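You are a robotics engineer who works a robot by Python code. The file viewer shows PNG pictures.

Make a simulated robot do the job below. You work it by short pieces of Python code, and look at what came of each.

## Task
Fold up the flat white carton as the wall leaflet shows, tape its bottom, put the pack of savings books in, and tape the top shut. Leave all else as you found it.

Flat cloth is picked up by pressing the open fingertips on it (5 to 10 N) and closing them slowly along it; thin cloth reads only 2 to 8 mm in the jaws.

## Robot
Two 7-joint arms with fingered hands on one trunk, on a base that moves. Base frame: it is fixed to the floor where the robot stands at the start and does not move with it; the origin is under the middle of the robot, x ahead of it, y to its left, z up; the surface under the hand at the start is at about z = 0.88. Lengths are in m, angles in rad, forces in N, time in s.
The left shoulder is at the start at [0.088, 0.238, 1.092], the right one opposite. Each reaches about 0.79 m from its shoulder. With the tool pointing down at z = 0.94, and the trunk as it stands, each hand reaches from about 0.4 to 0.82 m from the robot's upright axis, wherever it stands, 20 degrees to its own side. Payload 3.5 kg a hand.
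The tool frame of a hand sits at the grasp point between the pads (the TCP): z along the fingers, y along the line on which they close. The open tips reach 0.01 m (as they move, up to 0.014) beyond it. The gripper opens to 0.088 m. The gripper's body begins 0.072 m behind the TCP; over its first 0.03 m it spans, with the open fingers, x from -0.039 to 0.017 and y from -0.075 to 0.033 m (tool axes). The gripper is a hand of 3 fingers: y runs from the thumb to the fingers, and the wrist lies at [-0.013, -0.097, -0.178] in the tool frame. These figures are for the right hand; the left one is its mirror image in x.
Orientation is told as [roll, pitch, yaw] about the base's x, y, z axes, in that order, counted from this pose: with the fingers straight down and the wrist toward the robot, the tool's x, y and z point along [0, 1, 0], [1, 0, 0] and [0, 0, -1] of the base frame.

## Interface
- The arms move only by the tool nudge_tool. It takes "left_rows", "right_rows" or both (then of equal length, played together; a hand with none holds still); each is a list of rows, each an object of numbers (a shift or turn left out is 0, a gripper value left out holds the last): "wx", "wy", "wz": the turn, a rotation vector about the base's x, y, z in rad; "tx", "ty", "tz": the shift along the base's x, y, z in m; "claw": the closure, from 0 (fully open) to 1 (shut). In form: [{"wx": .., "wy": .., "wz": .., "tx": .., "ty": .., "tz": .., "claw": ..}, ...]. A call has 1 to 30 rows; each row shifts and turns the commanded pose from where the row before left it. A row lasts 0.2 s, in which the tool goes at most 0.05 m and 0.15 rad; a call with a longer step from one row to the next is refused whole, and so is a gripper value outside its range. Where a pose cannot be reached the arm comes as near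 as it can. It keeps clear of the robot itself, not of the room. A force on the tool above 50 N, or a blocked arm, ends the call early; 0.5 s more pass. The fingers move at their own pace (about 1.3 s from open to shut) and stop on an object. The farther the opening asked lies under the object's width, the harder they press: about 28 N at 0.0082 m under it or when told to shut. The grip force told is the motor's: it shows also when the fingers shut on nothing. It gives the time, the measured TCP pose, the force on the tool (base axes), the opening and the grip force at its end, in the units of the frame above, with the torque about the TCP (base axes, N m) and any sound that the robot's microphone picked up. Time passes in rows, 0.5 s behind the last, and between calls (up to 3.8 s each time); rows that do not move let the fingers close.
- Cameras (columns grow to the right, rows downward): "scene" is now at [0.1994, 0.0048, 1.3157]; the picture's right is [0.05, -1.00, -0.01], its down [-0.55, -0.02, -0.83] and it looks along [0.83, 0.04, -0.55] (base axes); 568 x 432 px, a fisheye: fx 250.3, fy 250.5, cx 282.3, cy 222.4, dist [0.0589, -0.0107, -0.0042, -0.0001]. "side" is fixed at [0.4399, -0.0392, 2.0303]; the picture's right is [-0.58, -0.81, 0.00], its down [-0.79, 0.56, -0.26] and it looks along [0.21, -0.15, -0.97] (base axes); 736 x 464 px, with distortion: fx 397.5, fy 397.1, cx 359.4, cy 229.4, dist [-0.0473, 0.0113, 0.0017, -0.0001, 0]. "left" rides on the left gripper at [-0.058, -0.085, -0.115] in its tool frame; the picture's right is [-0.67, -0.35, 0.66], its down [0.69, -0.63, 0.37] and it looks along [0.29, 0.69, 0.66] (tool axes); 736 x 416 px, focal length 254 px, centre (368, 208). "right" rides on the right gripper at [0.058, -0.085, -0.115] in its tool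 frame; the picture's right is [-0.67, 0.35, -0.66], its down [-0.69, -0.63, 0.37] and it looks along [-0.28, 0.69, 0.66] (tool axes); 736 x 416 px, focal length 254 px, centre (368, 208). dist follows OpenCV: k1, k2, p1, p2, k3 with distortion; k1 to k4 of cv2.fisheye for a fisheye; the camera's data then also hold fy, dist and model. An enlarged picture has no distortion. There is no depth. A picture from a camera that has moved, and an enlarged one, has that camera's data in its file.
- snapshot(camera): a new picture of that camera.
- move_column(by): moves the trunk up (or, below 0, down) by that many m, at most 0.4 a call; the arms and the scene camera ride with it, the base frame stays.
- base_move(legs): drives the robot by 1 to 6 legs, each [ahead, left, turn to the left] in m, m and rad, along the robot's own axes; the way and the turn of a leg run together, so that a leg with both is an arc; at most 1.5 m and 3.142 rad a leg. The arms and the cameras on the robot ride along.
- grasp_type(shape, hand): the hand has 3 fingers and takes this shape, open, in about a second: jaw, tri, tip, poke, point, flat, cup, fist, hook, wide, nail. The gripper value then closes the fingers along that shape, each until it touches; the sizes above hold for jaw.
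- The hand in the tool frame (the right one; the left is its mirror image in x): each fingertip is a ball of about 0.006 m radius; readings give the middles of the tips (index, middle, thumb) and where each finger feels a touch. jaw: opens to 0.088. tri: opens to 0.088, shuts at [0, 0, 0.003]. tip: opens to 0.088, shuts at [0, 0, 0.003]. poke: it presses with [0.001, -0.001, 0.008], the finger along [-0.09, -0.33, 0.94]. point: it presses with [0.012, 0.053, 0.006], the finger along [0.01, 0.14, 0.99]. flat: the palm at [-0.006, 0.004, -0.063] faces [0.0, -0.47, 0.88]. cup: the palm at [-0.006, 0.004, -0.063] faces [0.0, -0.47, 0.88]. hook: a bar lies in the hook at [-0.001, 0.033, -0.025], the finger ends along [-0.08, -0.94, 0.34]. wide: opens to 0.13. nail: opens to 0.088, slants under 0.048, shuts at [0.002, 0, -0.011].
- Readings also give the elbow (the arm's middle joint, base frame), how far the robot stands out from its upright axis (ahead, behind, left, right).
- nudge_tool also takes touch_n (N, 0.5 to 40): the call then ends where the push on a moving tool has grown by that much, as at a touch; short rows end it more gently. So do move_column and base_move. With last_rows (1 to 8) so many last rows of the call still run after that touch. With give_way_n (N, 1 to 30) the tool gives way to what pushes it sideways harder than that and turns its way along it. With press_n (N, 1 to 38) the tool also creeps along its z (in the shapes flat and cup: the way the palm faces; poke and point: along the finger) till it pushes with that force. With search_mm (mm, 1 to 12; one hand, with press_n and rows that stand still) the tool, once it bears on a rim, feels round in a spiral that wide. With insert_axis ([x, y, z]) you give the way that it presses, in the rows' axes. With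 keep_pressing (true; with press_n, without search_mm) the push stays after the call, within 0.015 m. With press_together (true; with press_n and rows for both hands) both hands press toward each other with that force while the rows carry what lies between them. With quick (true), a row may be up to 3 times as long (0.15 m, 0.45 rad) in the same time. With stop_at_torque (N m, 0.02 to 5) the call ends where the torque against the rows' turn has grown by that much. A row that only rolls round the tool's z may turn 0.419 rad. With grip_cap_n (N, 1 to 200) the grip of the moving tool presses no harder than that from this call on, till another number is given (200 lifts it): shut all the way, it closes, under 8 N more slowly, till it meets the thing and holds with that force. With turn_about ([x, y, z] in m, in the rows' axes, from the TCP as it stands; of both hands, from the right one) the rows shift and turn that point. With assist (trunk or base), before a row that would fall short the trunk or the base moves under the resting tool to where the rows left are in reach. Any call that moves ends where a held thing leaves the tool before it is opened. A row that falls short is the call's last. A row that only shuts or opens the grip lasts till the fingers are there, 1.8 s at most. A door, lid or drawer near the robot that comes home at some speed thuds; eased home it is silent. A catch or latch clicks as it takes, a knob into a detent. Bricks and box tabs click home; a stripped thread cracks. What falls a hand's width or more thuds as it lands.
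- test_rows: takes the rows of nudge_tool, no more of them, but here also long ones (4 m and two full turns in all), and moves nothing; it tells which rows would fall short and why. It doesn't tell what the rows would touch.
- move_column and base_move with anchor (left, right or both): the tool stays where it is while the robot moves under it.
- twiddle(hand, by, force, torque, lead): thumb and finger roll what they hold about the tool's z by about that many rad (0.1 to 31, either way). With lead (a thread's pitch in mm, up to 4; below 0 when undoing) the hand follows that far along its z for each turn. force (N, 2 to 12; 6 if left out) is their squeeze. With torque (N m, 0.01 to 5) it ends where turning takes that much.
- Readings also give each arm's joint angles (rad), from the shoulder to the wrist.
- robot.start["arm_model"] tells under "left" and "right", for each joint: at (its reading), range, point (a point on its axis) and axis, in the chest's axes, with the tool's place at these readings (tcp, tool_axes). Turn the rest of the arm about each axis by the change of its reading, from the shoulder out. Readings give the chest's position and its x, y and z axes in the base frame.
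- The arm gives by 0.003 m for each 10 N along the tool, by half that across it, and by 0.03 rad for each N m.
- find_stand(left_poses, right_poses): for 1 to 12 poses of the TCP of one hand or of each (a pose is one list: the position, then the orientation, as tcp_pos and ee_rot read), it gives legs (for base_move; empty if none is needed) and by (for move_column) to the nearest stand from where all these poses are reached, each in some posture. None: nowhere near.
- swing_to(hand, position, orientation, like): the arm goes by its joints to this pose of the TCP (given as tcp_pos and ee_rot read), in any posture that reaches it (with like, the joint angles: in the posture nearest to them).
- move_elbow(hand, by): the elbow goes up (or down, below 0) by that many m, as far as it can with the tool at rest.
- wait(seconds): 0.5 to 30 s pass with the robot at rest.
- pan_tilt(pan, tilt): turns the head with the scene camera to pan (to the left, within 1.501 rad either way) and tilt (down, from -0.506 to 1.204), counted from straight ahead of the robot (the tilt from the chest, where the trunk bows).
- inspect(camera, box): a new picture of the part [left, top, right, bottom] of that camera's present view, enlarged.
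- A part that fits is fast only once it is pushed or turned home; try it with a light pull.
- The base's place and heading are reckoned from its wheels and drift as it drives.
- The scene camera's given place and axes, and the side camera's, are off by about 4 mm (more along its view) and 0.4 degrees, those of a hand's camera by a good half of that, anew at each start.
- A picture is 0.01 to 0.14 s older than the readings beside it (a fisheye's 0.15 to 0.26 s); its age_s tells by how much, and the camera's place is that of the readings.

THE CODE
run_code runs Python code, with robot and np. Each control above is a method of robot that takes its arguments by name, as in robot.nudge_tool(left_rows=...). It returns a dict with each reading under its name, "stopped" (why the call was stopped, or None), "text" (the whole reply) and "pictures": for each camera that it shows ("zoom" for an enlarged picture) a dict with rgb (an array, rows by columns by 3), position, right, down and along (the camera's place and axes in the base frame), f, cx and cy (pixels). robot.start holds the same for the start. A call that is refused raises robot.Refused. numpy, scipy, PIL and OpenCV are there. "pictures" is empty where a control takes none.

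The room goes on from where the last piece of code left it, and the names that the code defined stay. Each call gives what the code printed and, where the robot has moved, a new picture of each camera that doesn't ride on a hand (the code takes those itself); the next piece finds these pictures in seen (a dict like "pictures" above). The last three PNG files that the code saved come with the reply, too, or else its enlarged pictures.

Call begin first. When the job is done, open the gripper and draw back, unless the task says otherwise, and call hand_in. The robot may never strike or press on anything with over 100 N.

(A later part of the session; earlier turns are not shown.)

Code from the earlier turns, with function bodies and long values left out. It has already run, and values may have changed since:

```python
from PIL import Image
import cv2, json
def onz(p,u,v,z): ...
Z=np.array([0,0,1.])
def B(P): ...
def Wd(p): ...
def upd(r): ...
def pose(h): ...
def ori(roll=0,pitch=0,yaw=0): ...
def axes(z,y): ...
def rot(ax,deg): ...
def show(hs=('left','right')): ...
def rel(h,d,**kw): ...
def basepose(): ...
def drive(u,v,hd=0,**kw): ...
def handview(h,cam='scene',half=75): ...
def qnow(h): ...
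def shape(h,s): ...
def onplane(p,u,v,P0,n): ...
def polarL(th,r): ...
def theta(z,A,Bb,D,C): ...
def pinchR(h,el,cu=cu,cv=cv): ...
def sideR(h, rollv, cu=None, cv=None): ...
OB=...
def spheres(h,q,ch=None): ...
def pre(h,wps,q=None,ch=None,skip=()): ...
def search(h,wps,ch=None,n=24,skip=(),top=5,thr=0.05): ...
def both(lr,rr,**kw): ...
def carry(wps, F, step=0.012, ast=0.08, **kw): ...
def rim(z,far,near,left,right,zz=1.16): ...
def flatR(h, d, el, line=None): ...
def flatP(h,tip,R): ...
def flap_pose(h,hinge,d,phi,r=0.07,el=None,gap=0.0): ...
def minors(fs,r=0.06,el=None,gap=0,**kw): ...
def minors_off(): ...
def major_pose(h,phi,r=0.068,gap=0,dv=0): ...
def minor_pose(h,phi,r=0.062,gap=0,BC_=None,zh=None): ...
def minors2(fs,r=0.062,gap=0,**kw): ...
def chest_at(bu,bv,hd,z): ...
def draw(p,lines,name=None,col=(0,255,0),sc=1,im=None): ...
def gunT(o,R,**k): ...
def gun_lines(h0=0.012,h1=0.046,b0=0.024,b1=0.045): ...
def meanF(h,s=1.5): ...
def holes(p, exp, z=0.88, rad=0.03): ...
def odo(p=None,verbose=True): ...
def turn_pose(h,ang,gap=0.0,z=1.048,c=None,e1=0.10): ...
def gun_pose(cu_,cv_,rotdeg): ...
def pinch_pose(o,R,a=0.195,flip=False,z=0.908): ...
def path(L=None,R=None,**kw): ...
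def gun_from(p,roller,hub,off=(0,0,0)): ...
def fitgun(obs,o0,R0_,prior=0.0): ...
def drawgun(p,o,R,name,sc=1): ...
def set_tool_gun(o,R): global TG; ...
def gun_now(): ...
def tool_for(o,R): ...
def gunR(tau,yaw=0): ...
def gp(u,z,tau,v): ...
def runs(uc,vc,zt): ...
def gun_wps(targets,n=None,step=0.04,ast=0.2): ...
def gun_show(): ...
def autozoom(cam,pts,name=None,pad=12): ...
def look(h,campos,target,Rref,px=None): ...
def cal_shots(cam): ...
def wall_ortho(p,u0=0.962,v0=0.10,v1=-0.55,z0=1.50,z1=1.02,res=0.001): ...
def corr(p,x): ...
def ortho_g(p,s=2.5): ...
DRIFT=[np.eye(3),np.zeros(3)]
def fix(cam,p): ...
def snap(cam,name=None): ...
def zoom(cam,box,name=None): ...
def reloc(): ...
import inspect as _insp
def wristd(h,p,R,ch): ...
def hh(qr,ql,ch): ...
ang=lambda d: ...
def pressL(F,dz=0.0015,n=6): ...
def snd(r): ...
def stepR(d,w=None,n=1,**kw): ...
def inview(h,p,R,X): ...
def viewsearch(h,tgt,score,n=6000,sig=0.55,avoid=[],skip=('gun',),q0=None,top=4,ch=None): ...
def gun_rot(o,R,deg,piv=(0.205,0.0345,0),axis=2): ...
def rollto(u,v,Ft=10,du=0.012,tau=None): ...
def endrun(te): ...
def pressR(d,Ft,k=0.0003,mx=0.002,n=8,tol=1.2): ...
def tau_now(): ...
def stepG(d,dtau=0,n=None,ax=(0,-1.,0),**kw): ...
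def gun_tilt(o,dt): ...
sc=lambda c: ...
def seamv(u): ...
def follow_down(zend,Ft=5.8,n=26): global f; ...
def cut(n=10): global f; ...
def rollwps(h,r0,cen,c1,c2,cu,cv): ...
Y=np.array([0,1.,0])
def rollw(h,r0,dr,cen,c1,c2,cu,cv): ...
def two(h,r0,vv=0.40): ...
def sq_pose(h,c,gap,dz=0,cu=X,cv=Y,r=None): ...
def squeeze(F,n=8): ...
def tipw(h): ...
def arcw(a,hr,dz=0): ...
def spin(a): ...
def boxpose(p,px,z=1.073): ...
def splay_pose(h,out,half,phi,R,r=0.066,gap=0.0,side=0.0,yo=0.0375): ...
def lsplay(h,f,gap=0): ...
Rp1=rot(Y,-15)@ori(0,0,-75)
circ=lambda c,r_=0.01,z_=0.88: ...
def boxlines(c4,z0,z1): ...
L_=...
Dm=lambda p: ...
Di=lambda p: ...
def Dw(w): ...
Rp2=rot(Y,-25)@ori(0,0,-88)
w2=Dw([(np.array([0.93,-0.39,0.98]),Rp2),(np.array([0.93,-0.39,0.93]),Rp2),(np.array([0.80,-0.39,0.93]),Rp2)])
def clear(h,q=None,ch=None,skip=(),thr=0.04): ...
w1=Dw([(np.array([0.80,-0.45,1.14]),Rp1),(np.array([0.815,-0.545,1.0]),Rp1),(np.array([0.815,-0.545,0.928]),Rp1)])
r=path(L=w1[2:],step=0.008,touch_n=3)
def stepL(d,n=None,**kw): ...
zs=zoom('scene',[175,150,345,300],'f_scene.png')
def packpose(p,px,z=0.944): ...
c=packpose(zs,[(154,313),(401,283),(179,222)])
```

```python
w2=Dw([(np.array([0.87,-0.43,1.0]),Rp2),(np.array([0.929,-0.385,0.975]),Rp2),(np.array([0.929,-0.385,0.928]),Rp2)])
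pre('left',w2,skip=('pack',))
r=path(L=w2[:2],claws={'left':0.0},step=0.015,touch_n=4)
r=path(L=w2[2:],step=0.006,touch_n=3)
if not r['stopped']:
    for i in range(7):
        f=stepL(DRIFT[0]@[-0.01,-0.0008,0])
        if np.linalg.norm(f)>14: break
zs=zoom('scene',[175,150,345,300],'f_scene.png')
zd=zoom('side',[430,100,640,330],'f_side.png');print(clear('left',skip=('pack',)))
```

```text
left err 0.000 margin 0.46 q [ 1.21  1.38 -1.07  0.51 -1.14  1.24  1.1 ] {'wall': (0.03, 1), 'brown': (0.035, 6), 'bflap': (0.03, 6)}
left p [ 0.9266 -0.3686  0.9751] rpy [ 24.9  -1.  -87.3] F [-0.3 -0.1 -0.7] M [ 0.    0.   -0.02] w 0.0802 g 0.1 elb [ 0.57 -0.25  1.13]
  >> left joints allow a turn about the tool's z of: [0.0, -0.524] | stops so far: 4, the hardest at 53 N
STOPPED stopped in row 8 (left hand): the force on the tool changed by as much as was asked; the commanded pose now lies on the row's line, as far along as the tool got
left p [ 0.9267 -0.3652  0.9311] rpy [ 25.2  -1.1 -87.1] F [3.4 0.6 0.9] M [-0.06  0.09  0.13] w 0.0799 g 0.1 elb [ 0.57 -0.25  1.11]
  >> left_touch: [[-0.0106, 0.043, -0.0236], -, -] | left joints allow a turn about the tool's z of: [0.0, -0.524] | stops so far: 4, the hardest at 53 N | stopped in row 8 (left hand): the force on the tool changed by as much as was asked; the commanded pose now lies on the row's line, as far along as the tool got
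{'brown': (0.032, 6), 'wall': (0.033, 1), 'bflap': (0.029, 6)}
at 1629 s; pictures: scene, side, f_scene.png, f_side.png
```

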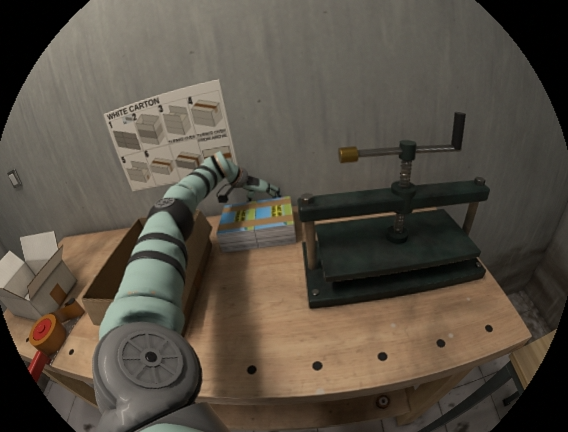

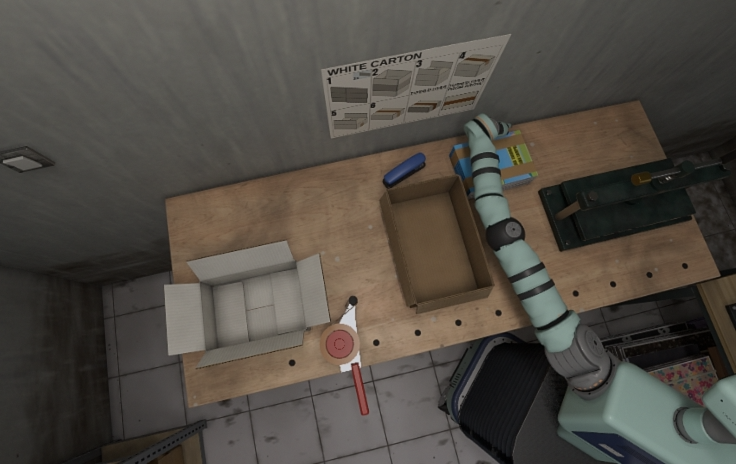

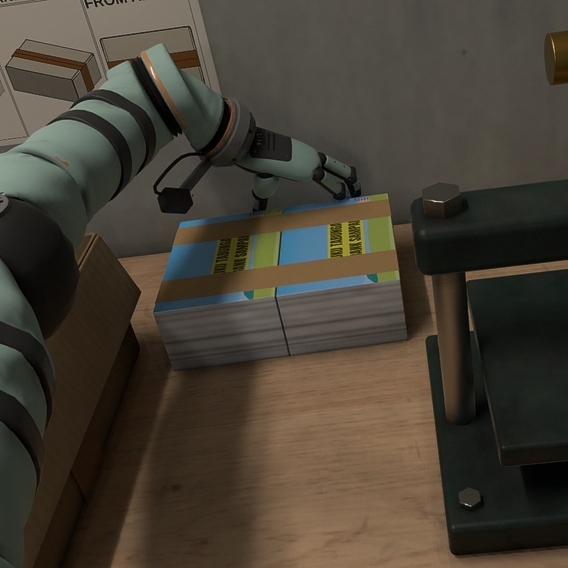

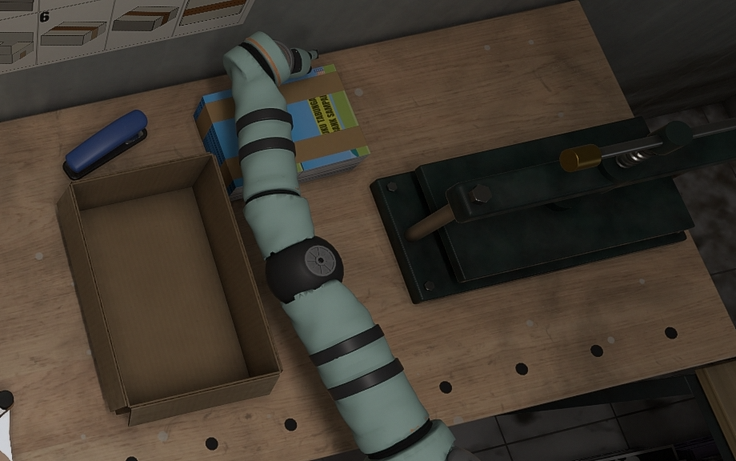

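```python
for i in range(7):
    f=stepL(DRIFT[0]@[-0.01,-0.0008,-0.001 if i<4 else 0])
    if np.linalg.norm(f)>14: break
zs=zoom('scene',[175,160,345,310],'f_scene.png');print(clear('left',skip=('pack',)))
```

```text
[ 0.92   -0.3847  0.9314] F [ 3.1 -1.3  1.6] [[-0.011, 0.0368, -0.0238], None, None] [] 
[ 0.9102 -0.387   0.9306] F [ 5.5 -0.9  3.9] [[-0.0106, 0.0374, -0.0234], None, [-0.0064, -0.0447, -0.0235]] [] 
[ 0.9004 -0.3872  0.9302] F [ 3.3 -0.1  2.9] [[-0.0115, 0.037, -0.0249], None, [-0.0076, -0.0429, -0.0258]] [] 
[ 0.8887 -0.3871  0.9286] F [ 4.9 -0.6  3.2] [[-0.0107, 0.0383, -0.0267], None, [-0.0053, -0.0445, -0.0251]] [] 
[ 0.8795 -0.3882  0.9286] F [ 4.3 -0.8  2.5] [[-0.012, 0.0362, -0.0264], None, [-0.0054, -0.043, -0.0251]] [] 
[ 0.8698 -0.3875  0.9297] F [4.6 0.1 1.8] [[-0.0112, 0.0386, -0.0262], None, [-0.0041, -0.0433, -0.0241]] [] 
[ 0.8595 -0.3887  0.9286] F [4.4 0.2 2.7] [[-0.0117, 0.0387, -0.026], None, [-0.0025, -0.0435, -0.025]] [] 
{'brown': (0.036, 6), 'bflap': (0.022, 6)}
at 1642 s; pictures: scene, side, f_scene.png
```

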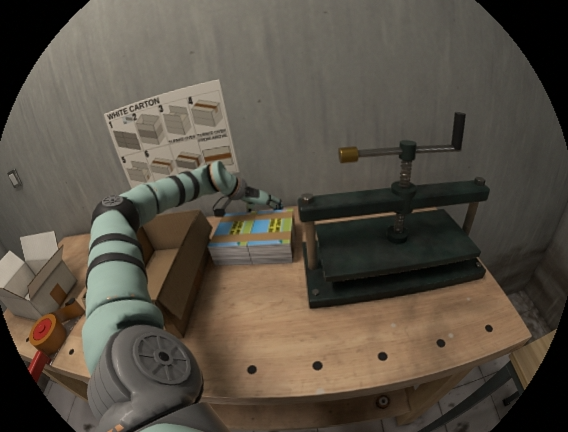

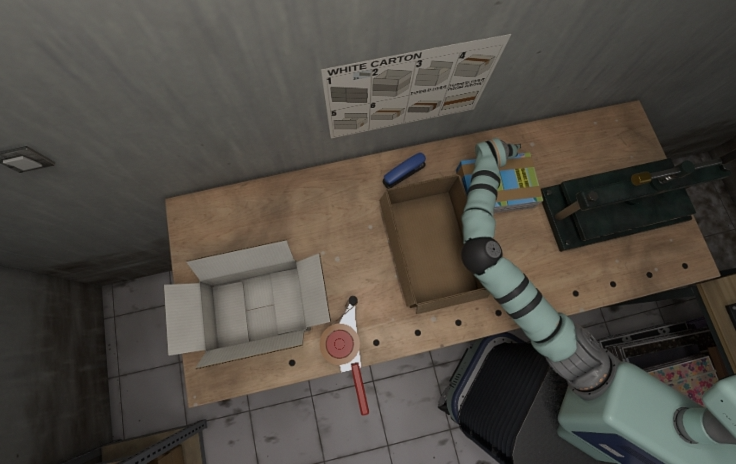

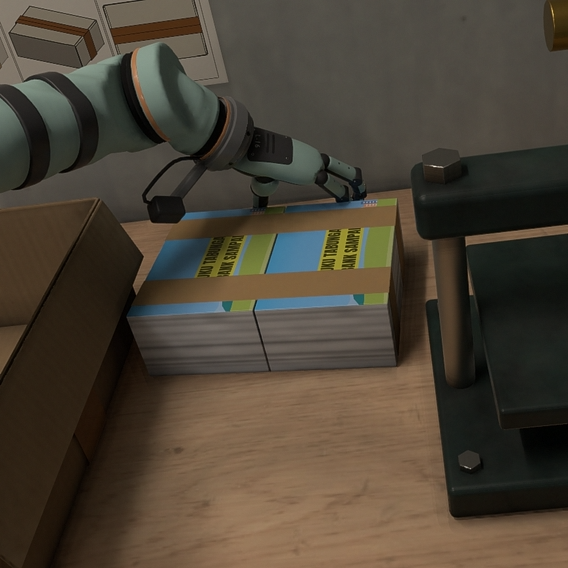

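```python
c=packpose(zs,[(127,317),(388,304),(397,199)]);print('long axis',ang(c[0]-c[1]),'short',ang(c[2]-c[1]))
zd=zoom('side',[440,130,600,260],'f_side.png')
pl=snap('left','s_left.png');print(qnow('left').round(2))
```

```text
[[ 0.696 -0.256]
 [ 0.679 -0.47 ]
 [ 0.833 -0.481]]
long axis 85.52715227502551 short -4.128007784404632
[ 0.9   1.74 -0.97  1.24 -0.96  0.84  1.46]
at 1645 s; pictures: f_side.png, s_left.png
```

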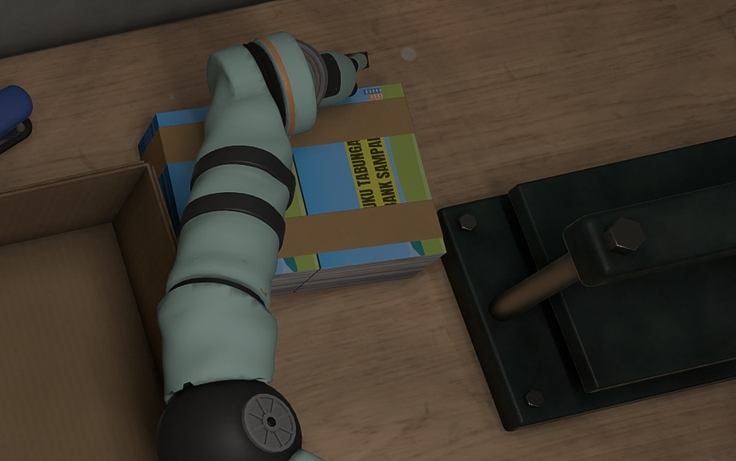

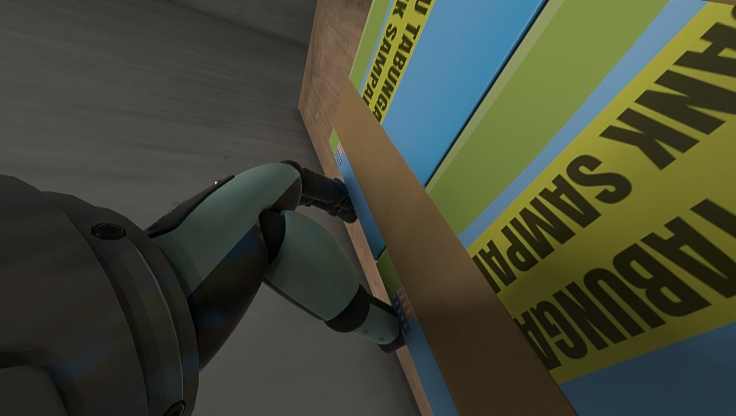

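```python
p,R=pose('left')
r=path(L=[(p+DRIFT[0]@[-0.012,-0.002,-0.001],rot(Z,5.5)@R)],step=0.002,ast=0.015,touch_n=9)
f=stepL(DRIFT[0]@[-0.012,-0.001,0])
zs=zoom('scene',[175,170,345,320],'f_scene.png')
```

```text
left p [ 0.8438 -0.3725  0.93  ] rpy [ 24.9  -0.6 -82. ] F [4.3 0.5 3.1] M [ 0.09  0.19 -0.25] w 0.0771 g 0.0 elb [ 0.52 -0.16  1.16]
  >> left_touch: [-, -, [-0.0057, -0.0467, -0.0244]] | left joints allow a turn about the tool's z of: [4.363, -0.175] | stops so far: 4, the hardest at 53 N
[ 0.8346 -0.3923  0.9284] F [4.5 0.7 3.4] [None, None, [-0.0058, -0.0473, -0.0262]] []
at 1650 s; pictures: scene, side, f_scene.png
```

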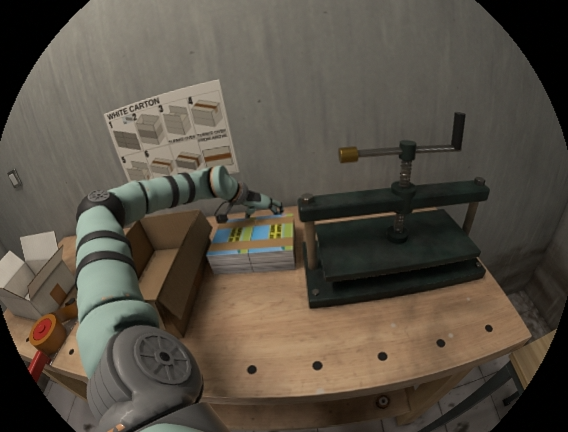

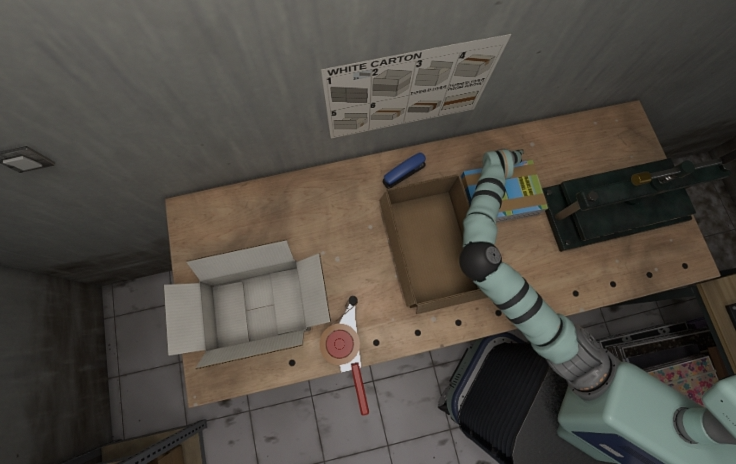

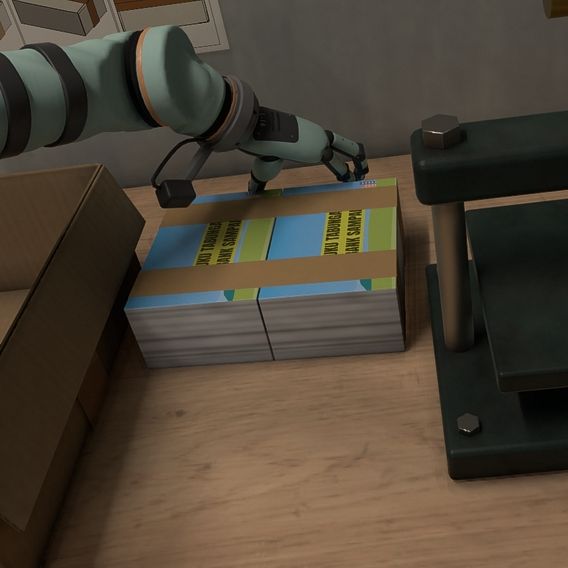

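```python
c=packpose(zs,[(124,309),(395,289),(397,178)]);print('long axis',ang(c[0]-c[1]),'short',ang(c[2]-c[1]))
p,R=pose('left');w=[(p+DRIFT[0]@[-0.06,0,0],R)];pre('left',w,skip=('pack',))
for i in range(4):
    f=stepL(DRIFT[0]@[-0.015,0,0])
    if np.linalg.norm(f)>9: break
zs=zoom('scene',[175,180,345,330],'f_scene.png');print(qnow('left').round(2),clear('left',skip=('pack',)))
```

```text
[[ 0.662 -0.261]
 [ 0.654 -0.475]
 [ 0.81  -0.481]]
long axis 87.95221241157695 short -2.1087229407683012
left err 0.000 margin 0.56 q [ 0.81  2.   -1.04  1.74 -0.97  0.46  1.91] {'bflap': (0.034, 6)}
[ 0.8191 -0.392   0.9295] F [4.7 1.  2.9] [None, None, [-0.0054, -0.0464, -0.0259]] [] 
[ 0.8051 -0.3912  0.9282] F [4.6 0.1 3.6] [None, None, [-0.006, -0.0456, -0.0261]] [] 
[ 0.7901 -0.3912  0.9285] F [4.3 0.3 2.8] [None, None, [-0.0063, -0.0461, -0.027]] [] 
[ 0.7761 -0.3914  0.9289] F [ 5.1 -0.1  3.5] [[-0.012, 0.0399, -0.0272], None, [-0.0071, -0.0462, -0.0252]] [] 
[ 0.81  2.02 -1.04  1.76 -0.95  0.44  1.9 ] {'bflap': (0.034, 6)}
at 1658 s; pictures: scene, side, f_scene.png
```

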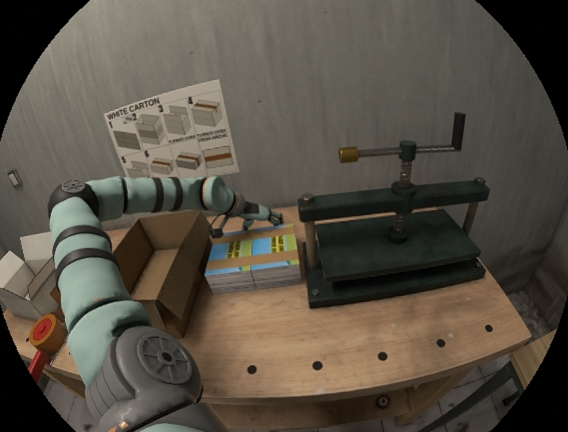

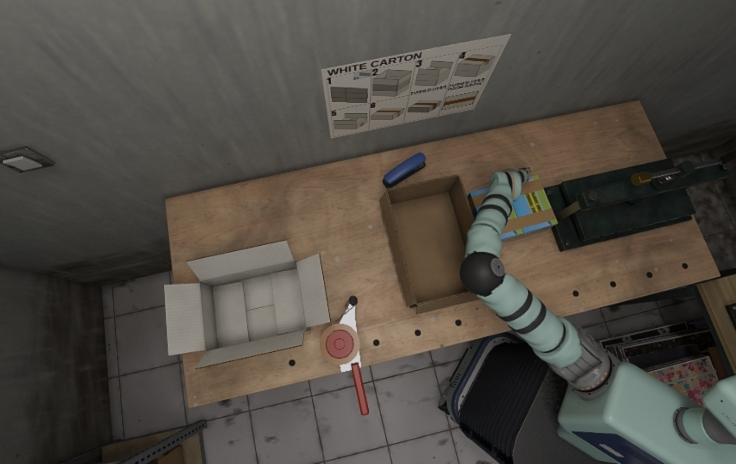

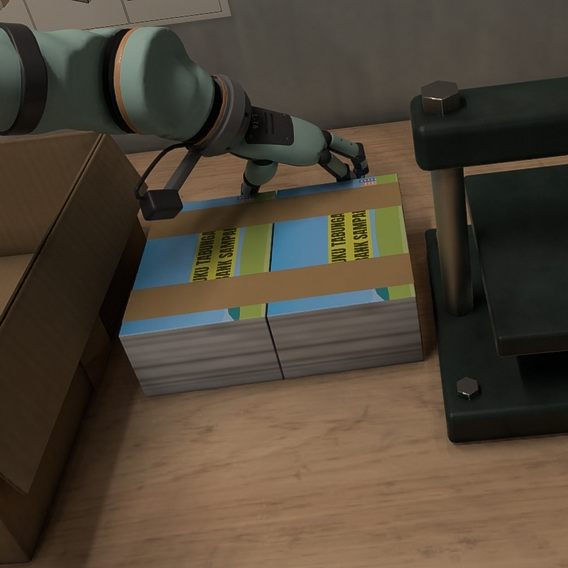

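```python
c=packpose(zs,[(120,336),(415,298),(397,174)]);print('long axis',ang(c[0]-c[1]),'short',ang(c[2]-c[1]))
f=stepL([0.012,0,0.002]);f=stepL([0.0,0,0.09],n=6)
r=upd(robot.base_move(legs=[[0,0,float(-basepose()[2])]],anchor='left'));print(r['stopped'],basepose())
r=upd(robot.pan_tilt(pan=0.1,tilt=0.5));show();reloc();reloc()
```

```text
[[ 0.593 -0.275]
 [ 0.604 -0.488]
 [ 0.76  -0.479]]
long axis 92.95131426247956 short 3.1327903906405066
[ 0.7871 -0.3903  0.9291] F [ 0.1 -0.3  0.2]  [] 
[ 0.7868 -0.3892  1.0192] F [-0.1 -0.2  0.3]  [] 
None (np.float64(0.04993177431496964), np.float64(-0.4368332838895852), np.float64(-0.013046247553270218))
left p [ 0.7856 -0.3884  1.0192] rpy [ 25.3  -0.7 -82.7] F [-0.6 -0.  -1.1] M [-0.    0.01  0.04] w 0.0879 g 0.1 elb [ 0.45 -0.18  1.13]
right p [ 0.4468 -0.7474  1.2284] rpy [ 0.   0.2 -1.3] F [ 0.6 -0.7  0.3] M [0.03 0.03 0.02] w 0.0032 g 0.0 elb [ 0.21 -0.94  1.24]
  >> stops so far: 4, the hardest at 53 N
reloc [4, 5, 6, 7, 8, 9, 10] shift at work place [-0.0033  0.0034] deg 0.10 max res 1.7 mm
reloc [4, 5, 6, 7, 8, 9, 10] shift at work place [-0.0035  0.0034] deg 0.11 max res 1.9 mm
at 1672 s; pictures: scene, side
```

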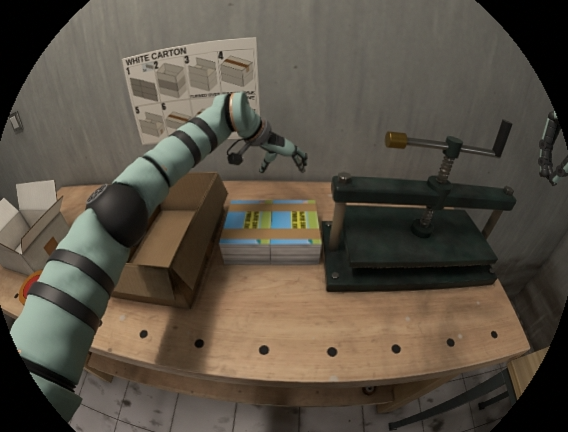

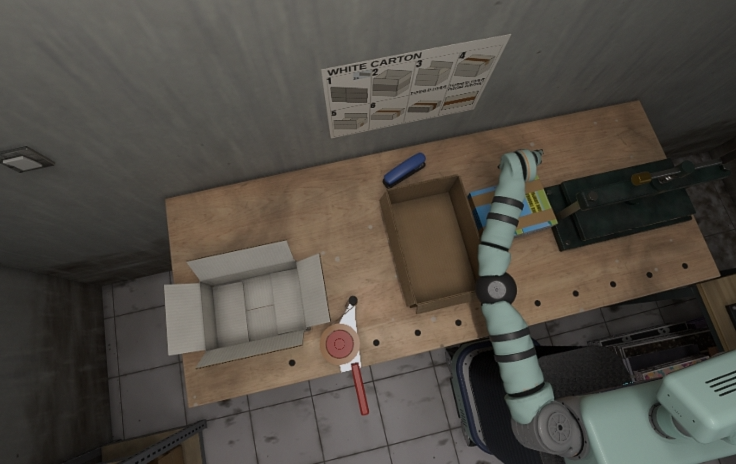

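```python
Rp3=rot(Z,-85.3+88)@Rp2
w=Dw([(np.array([0.787,-0.39,0.97]),Rp3),(np.array([0.787,-0.39,0.928]),Rp3)])
pre('left',w+Dw([(np.array([0.62,-0.387,0.928]),Rp3)]),skip=('pack',))
r=path(L=w,step=0.008,touch_n=3,quiet=True)
for i in range(6):
    f=stepL(DRIFT[0]@[-0.015,0.0005,0])
    if np.linalg.norm(f)>9: break
zs=zoom('scene',[190,170,350,330],'f_scene.png');print(qnow('left').round(2),clear('left',skip=('pack',)))
```

```text
left err 0.000 margin 0.61 q [ 1.37  0.95 -1.02  1.8  -2.09  1.05  2.39] {'brown': (0.011, 7), 'bflap': (0.025, 6)}
[ 0.7722 -0.3892  0.9283] F [ 4.2 -0.7  1.6] [[-0.0116, 0.0391, -0.0266], None, [-0.0075, -0.0418, -0.0257]] [] 
[ 0.7562 -0.3885  0.928 ] F [ 4.3 -0.1  2.4] [[-0.012, 0.0403, -0.0272], None, [-0.0081, -0.0422, -0.0253]] [] 
[ 0.7419 -0.3886  0.9284] F [ 2.3 -0.6  1.1] [[-0.0113, 0.0385, -0.0262], None, None] [] 
[ 0.7278 -0.3878  0.9297] F [ 4.6 -0.2  2.7] [[-0.0125, 0.0357, -0.0262], None, [-0.0079, -0.0427, -0.0252]] [] 
[ 0.7113 -0.3868  0.9286] F [ 4.3 -0.1  2.2] [[-0.011, 0.0381, -0.0267], None, None] [] 
[ 0.6986 -0.3861  0.9306] F [ 5.  -0.6  2.3] [[-0.0123, 0.0381, -0.0264], None, [-0.0073, -0.0427, -0.0249]] [] 
[ 1.42  0.8  -0.97  1.42 -1.97  1.1   2.08] {'brown': (0.008, 7), 'bflap': (0.029, 6)}
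at 1687 s; pictures: scene, side, f_scene.png
```

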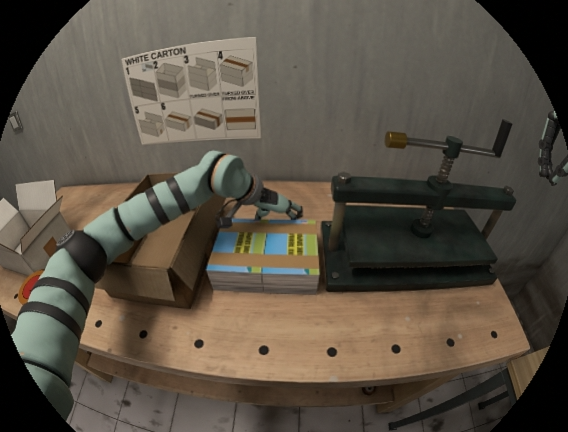

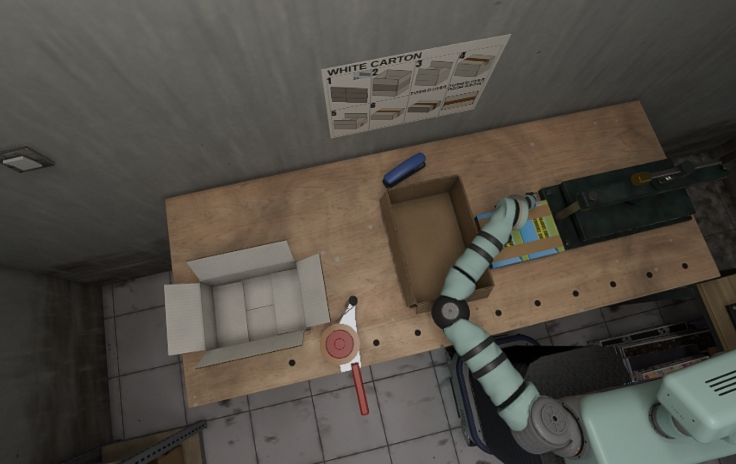

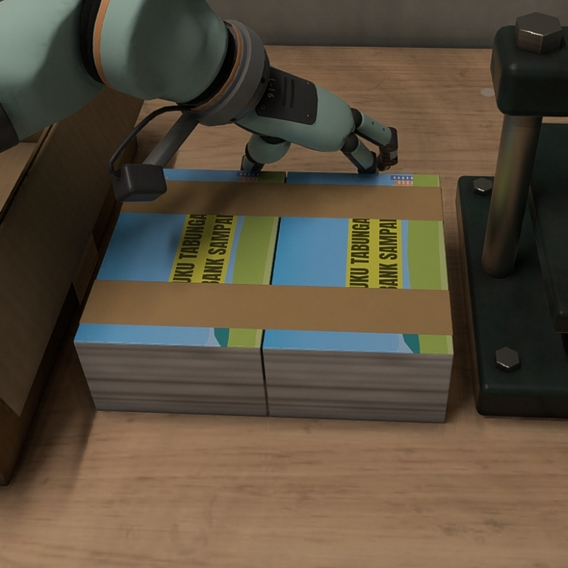

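```python
r=upd(robot.wait(seconds=0.5));show(['left']);print(r['t'],basepose())
c=packpose(zs,[(74,342),(453,354),(439,175)]);print('long axis',ang(c[0]-c[1]),'short',ang(c[2]-c[1]))
r=upd(robot.move_elbow(hand='left',by=0.08));print(r['stopped'],qnow('left').round(2),clear('left',skip=('pack',)));show(['left'])
p,R=pose('left')
for d in (0.08,0.16): pre('left',[(p+DRIFT[0]@[-d,0,0],R)],skip=('pack',))
```

```text
left p [ 0.6953 -0.3812  0.9292] rpy [ 24.8  -0.9 -85.3] F [4.  0.9 2.2] M [0.03 0.13 0.  ] w 0.0756 g 0.0 elb [ 0.42 -0.08  1.06]
  >> left_mean force: [3.51, -1.77, 2.12] | left_touch: [[-0.0126, 0.0388, -0.0269], -, [-0.0077, -0.0429, -0.0258]] | right_mean force: [-0.11, 0.34, -0.07] | stops so far: 4, the hardest at 53 N
1689.0 (np.float64(0.04993177431496964), np.float64(-0.4368332838895852), np.float64(-0.013046247553270218))
[[ 0.521 -0.266]
 [ 0.525 -0.481]
 [ 0.681 -0.478]]
long axis 91.23401967796383 short 1.0921982437196416
None [ 1.72  0.9  -1.49  1.44 -1.51  0.73  2.16] {'brown': (0.04, 6), 'bflap': (0.025, 6)}
left p [ 0.6951 -0.3816  0.9291] rpy [ 24.8  -0.9 -85.3] F [ 4.6 -1.1  2.1] M [-0.01  0.1   0.01] w 0.077 g 0.1 elb [ 0.42 -0.08  1.14]
  >> left_touch: [[-0.0128, 0.0365, -0.0267], -, [-0.0058, -0.043, -0.0258]] | stops so far: 4, the hardest at 53 N
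left err 0.000 margin 0.40 q [ 1.77  1.05 -1.57  1.82 -1.79  0.64  2.6 ] {'brown': (0.04, 6), 'bflap': (0.025, 6)}
left err 0.000 margin 0.08 q [ 1.66  1.15 -1.43  2.16 -2.17  0.8   2.92] {'brown': (0.04, 6), 'bflap': (0.025, 6)}
at 1690 s; pictures: scene, side
```

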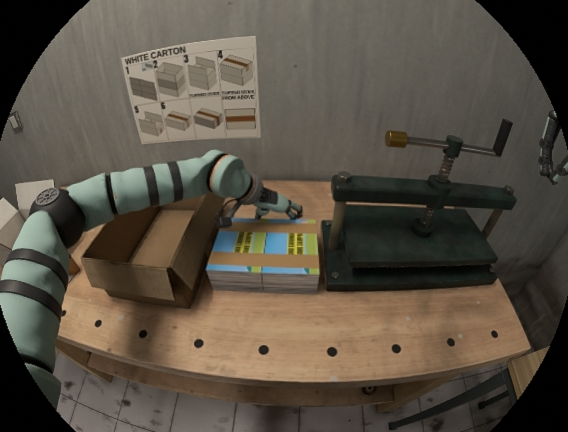

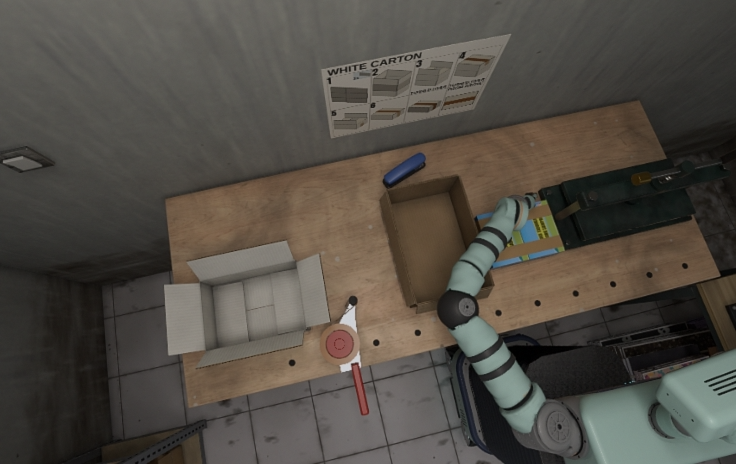

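```python
for i in range(4):
    f=stepL(DRIFT[0]@[-0.0175,-0.0005,0])
    if np.linalg.norm(f)>9: break
f=stepL([0.008,0,0])
r=drive(-0.10,basepose()[1],basepose()[2],anchor='left');print(qnow('left').round(2),clear('left',skip=('pack',)))
reloc()
p=Di(pose('left')[0]);print(p)
n_=6;d=(np.array([0.525,-0.392,0.929])-p)/n_
for i in range(n_):
    f=stepL(DRIFT[0]@d)
    if np.linalg.norm(f)>9: break
zs=zoom('scene',[200,170,370,330],'f_scene.png');print(qnow('left').round(2),clear('left',skip=('pack',)))
```

```text
[ 0.6814 -0.388   0.9284] F [ 4.1 -0.1  1.8] [[-0.0118, 0.0376, -0.0273], None, [-0.0065, -0.043, -0.0248]] [] 
[ 0.6621 -0.3868  0.9297] F [5.4 0.1 2.7] [[-0.0107, 0.0366, -0.0275], None, [-0.0058, -0.0438, -0.0254]] [] 
[ 0.6454 -0.3882  0.9287] F [4.6 0.1 1.9] [[-0.0119, 0.0369, -0.027], None, [-0.0054, -0.0436, -0.026]] [] 
[ 0.6271 -0.3885  0.9293] F [ 5.3 -0.   2.6] [[-0.0121, 0.0387, -0.027], None, [-0.0056, -0.0436, -0.026]] [] 
[ 0.6344 -0.3903  0.929 ] F [ 0.1  0.  -0.1]  [] 
base [-0.0981 -0.4372 -0.016 ] None
[ 1.71  0.57 -1.38  0.74 -1.31  0.97  1.6 ] {'bflap': (0.03, 6)}
reloc [4, 5, 6, 7, 8, 9, 10] shift at work place [-0.0013  0.0036] deg 0.12 max res 2.5 mm
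[ 0.6354 -0.3899  0.9274]
[ 0.617  -0.3901  0.9282] F [ 4.5 -0.5  2. ] [[-0.0116, 0.0392, -0.0271], None, [-0.0063, -0.043, -0.0258]] [] 
[ 0.5977 -0.3912  0.9289] F [ 2.6 -0.3  0.6] [[-0.0127, 0.0384, -0.0248], None, None] [] 
[ 0.5808 -0.3912  0.9298] F [ 4.8 -0.1  1.8] [[-0.0121, 0.037, -0.0251], None, [-0.0067, -0.0448, -0.0241]] [] 
[ 0.5625 -0.3917  0.9306] F [ 4.5 -0.9  1.9] [[-0.013, 0.0373, -0.0248], None, [-0.0045, -0.0434, -0.0231]] [] 
[ 0.5446 -0.3908  0.93  ] F [4.2 0.3 1.6] [[-0.0124, 0.0389, -0.0252], None, [-0.0041, -0.0436, -0.0235]] [] 
[ 0.5256 -0.3918  0.9313] F [ 4.  -0.1  1.1] [[-0.0116, 0.0393, -0.0238], None, [-0.0034, -0.0447, -0.0227]] [] 
[ 1.75  0.93 -1.52  1.54 -1.57  0.7   2.29] {}
at 1716 s; pictures: scene, side, f_scene.png
```

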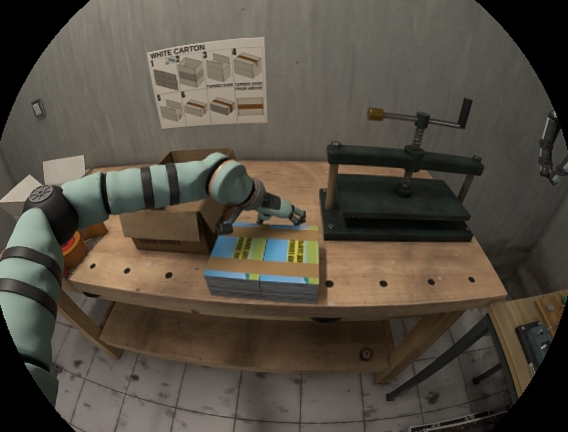

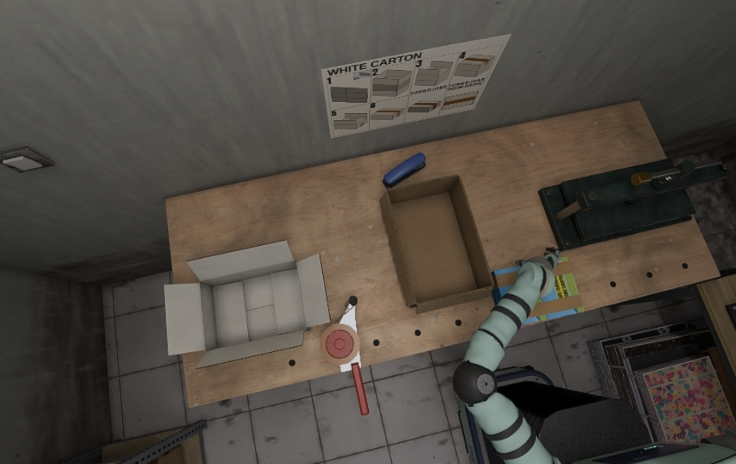

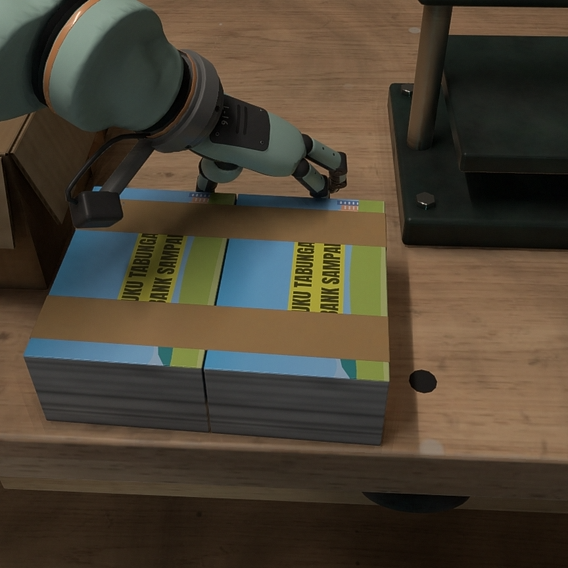

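```python
c=packpose(zs,[(24,356),(389,381),(384,201),(93,187)]);PC=c.mean(0);print(PC,'long axis',ang(c[0]-c[1]),ang(c[3]-c[2]))
f=stepL([0.012,0,0.002]);r=rel('left',[0.0,0.0,0.12],step=0.015,quiet=True)
r=path(L=[([0.45,-0.25,1.17],None)],R=[([0.33,-0.66,1.2],None)],quiet=True)
shape('left','flat');shape('right','flat');r=upd(robot.wait(seconds=1))
print(r['left_fingertips'],r['right_fingertips'])
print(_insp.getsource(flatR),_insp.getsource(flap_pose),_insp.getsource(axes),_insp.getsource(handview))
r=upd(robot.pan_tilt(pan=0,tilt=0.2))
p_=handview('left',half=70);Image.fromarray(p_['rgb']).save('a.png')
pl=snap('left','s_left.png')
```

```text
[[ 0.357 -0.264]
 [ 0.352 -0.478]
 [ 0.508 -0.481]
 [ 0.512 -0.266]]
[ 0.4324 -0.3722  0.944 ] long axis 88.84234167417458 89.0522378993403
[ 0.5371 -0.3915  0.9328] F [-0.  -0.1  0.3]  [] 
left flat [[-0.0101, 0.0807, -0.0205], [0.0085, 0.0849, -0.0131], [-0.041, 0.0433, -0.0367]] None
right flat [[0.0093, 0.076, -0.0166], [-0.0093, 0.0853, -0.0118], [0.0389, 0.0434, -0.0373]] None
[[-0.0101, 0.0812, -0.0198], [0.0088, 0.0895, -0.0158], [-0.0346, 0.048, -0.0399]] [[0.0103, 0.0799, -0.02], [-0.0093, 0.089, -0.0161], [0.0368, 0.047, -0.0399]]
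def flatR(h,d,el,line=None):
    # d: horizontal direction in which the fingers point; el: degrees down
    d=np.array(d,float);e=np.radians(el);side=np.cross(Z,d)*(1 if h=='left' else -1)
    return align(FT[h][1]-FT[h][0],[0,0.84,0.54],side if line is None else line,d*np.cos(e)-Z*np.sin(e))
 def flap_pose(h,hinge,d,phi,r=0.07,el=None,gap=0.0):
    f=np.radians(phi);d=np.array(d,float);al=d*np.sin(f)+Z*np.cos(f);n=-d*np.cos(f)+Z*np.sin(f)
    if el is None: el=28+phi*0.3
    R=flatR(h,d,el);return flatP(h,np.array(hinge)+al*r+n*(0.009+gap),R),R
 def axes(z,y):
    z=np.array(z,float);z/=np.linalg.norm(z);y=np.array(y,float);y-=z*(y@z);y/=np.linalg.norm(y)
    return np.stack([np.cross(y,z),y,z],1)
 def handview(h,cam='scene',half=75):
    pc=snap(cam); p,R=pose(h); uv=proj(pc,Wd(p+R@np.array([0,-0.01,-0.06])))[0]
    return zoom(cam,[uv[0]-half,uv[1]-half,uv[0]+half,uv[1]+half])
at 1728 s; pictures: scene, side, a.png, s_left.png
```

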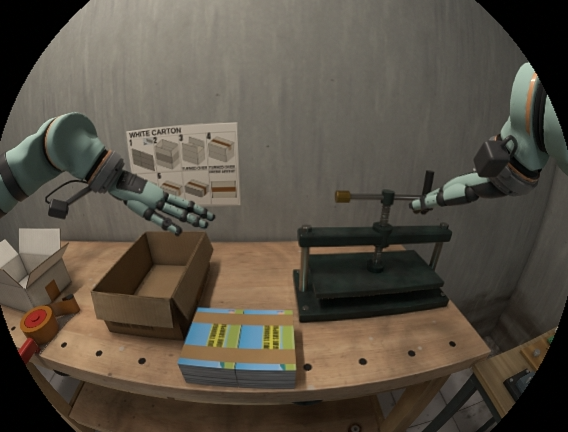

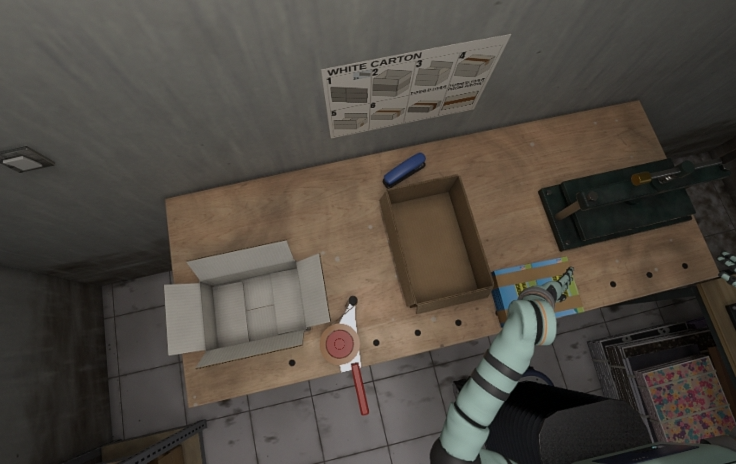

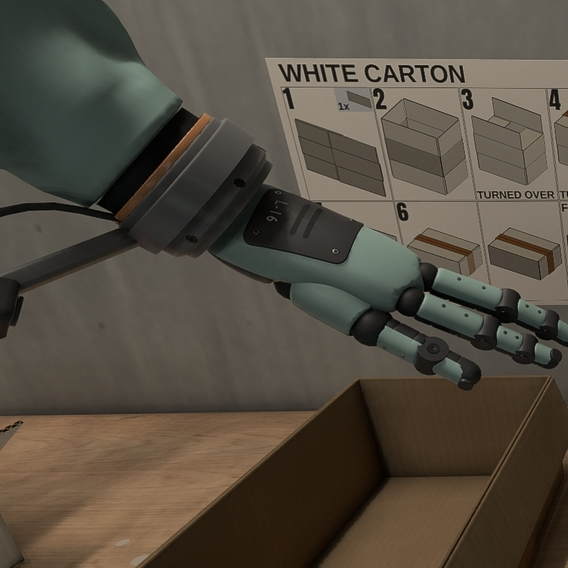

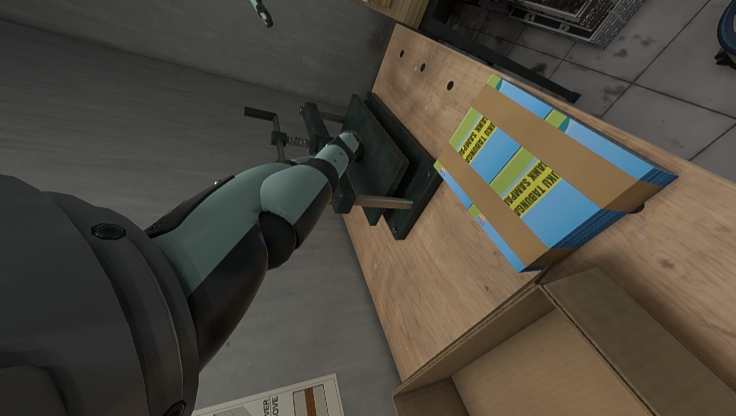

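```python
import linecache
def src(f):
    try:
        fn=f.__code__.co_filename; ln=f.__code__.co_firstlineno
        L=linecache.getlines(fn)
        out=[L[ln-1]]
        for l in L[ln:]:
            if l.strip() and not l.startswith((' ','\t')): break
            out.append(l)
        print(''.join(out).rstrip())
    except Exception as e: print('ERR',f,e)
for n in ['pose','show','upd','ori','axes','rot','align','path','go','rel','grip','nudge','both','rows_of','shape','meanF','drive','basepose','swing','qnow','B','Wd','flatR','flatP','carry','squeeze','packpose','boxpose','boxlines','look','snap','zoom','autozoom']:
    if n in globals(): src(globals()[n])
    else: print('missing',n)
```

```text
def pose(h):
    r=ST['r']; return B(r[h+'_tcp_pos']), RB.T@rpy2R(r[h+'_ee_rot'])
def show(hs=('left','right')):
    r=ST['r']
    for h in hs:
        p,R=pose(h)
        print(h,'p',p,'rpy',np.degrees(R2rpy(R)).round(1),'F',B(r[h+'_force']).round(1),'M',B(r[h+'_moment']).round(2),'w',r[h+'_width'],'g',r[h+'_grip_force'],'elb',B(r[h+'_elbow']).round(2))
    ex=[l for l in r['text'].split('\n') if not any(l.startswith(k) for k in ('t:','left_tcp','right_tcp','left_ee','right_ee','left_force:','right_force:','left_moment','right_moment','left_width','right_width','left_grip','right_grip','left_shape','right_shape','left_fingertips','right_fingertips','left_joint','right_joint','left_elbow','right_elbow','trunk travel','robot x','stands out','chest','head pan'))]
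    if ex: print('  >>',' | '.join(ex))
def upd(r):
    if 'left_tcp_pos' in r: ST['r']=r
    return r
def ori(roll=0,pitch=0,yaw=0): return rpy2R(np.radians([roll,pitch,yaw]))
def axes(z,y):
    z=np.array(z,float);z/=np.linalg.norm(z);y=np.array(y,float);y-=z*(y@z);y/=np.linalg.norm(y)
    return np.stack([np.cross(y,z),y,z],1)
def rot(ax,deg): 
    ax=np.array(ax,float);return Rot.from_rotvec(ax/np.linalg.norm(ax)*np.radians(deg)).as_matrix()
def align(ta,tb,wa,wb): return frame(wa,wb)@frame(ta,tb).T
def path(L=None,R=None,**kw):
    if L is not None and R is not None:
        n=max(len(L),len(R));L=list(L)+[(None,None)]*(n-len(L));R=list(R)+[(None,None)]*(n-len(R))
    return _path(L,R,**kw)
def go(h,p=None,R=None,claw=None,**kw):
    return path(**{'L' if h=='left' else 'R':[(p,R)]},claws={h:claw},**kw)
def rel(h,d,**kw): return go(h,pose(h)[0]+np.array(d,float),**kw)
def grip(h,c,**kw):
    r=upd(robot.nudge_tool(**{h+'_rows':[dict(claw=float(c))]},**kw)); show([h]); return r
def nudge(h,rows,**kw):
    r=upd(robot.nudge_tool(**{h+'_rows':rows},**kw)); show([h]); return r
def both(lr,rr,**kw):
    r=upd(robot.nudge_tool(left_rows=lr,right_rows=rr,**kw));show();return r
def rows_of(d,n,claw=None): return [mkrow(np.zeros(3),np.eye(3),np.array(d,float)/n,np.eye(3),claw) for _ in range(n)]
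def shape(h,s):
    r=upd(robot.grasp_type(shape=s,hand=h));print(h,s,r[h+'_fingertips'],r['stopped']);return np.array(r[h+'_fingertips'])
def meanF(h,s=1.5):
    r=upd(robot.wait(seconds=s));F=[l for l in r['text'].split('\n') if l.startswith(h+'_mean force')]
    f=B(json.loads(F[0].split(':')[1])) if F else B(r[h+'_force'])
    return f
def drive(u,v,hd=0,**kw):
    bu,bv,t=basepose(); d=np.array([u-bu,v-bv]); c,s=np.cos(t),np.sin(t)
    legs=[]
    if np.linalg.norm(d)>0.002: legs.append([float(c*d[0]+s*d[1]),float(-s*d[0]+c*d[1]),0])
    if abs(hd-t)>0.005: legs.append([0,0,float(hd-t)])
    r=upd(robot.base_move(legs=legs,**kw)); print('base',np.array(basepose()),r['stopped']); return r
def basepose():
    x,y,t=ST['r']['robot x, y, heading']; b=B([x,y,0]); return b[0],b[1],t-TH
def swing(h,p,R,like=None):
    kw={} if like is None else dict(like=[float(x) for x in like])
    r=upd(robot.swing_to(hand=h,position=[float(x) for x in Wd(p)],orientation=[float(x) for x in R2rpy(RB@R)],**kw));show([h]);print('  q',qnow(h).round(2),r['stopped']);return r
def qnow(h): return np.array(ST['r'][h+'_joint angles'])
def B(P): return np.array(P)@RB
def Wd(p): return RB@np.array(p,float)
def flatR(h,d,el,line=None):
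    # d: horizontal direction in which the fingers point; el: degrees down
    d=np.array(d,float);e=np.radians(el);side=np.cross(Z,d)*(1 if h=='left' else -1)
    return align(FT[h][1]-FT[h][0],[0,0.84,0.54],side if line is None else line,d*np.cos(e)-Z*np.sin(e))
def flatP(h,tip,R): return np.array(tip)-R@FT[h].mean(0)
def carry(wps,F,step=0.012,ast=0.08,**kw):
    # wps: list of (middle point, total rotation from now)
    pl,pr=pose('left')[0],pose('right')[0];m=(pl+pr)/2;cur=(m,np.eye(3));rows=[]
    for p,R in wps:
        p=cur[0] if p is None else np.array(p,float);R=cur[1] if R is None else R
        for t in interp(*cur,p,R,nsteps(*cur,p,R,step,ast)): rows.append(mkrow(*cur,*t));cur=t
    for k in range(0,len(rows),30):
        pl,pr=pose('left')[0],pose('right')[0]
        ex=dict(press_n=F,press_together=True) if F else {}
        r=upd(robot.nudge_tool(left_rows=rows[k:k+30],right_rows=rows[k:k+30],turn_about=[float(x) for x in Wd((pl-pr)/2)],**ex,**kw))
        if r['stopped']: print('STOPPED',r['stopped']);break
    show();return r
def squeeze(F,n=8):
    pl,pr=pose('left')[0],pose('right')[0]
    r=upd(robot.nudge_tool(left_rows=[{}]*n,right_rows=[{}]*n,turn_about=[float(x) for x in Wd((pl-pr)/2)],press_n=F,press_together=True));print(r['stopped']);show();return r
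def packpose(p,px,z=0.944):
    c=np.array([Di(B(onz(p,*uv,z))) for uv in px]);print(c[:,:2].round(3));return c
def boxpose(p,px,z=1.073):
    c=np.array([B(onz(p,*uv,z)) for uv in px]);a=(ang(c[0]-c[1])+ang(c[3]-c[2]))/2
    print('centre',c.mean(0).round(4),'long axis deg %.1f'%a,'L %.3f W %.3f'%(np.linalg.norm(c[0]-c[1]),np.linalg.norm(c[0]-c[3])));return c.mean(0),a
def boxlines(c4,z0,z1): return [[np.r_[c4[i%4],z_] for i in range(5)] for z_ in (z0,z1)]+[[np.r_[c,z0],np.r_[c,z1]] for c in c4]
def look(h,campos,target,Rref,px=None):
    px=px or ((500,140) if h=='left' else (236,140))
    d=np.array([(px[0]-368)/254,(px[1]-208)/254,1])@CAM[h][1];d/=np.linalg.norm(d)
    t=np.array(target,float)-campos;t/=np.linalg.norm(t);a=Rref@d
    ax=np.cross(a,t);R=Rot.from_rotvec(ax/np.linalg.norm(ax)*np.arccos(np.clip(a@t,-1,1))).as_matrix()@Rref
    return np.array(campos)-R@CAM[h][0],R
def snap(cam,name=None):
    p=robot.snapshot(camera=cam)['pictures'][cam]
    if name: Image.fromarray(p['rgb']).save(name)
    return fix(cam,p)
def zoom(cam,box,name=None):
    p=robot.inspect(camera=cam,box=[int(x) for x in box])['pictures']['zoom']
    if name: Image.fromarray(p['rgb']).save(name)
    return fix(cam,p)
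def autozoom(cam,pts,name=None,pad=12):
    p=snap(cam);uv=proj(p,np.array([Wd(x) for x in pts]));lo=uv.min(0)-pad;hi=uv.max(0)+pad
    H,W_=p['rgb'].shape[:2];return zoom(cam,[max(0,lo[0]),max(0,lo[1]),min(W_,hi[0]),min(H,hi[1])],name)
at 1728 s; pictures: none, as the robot has not moved
```

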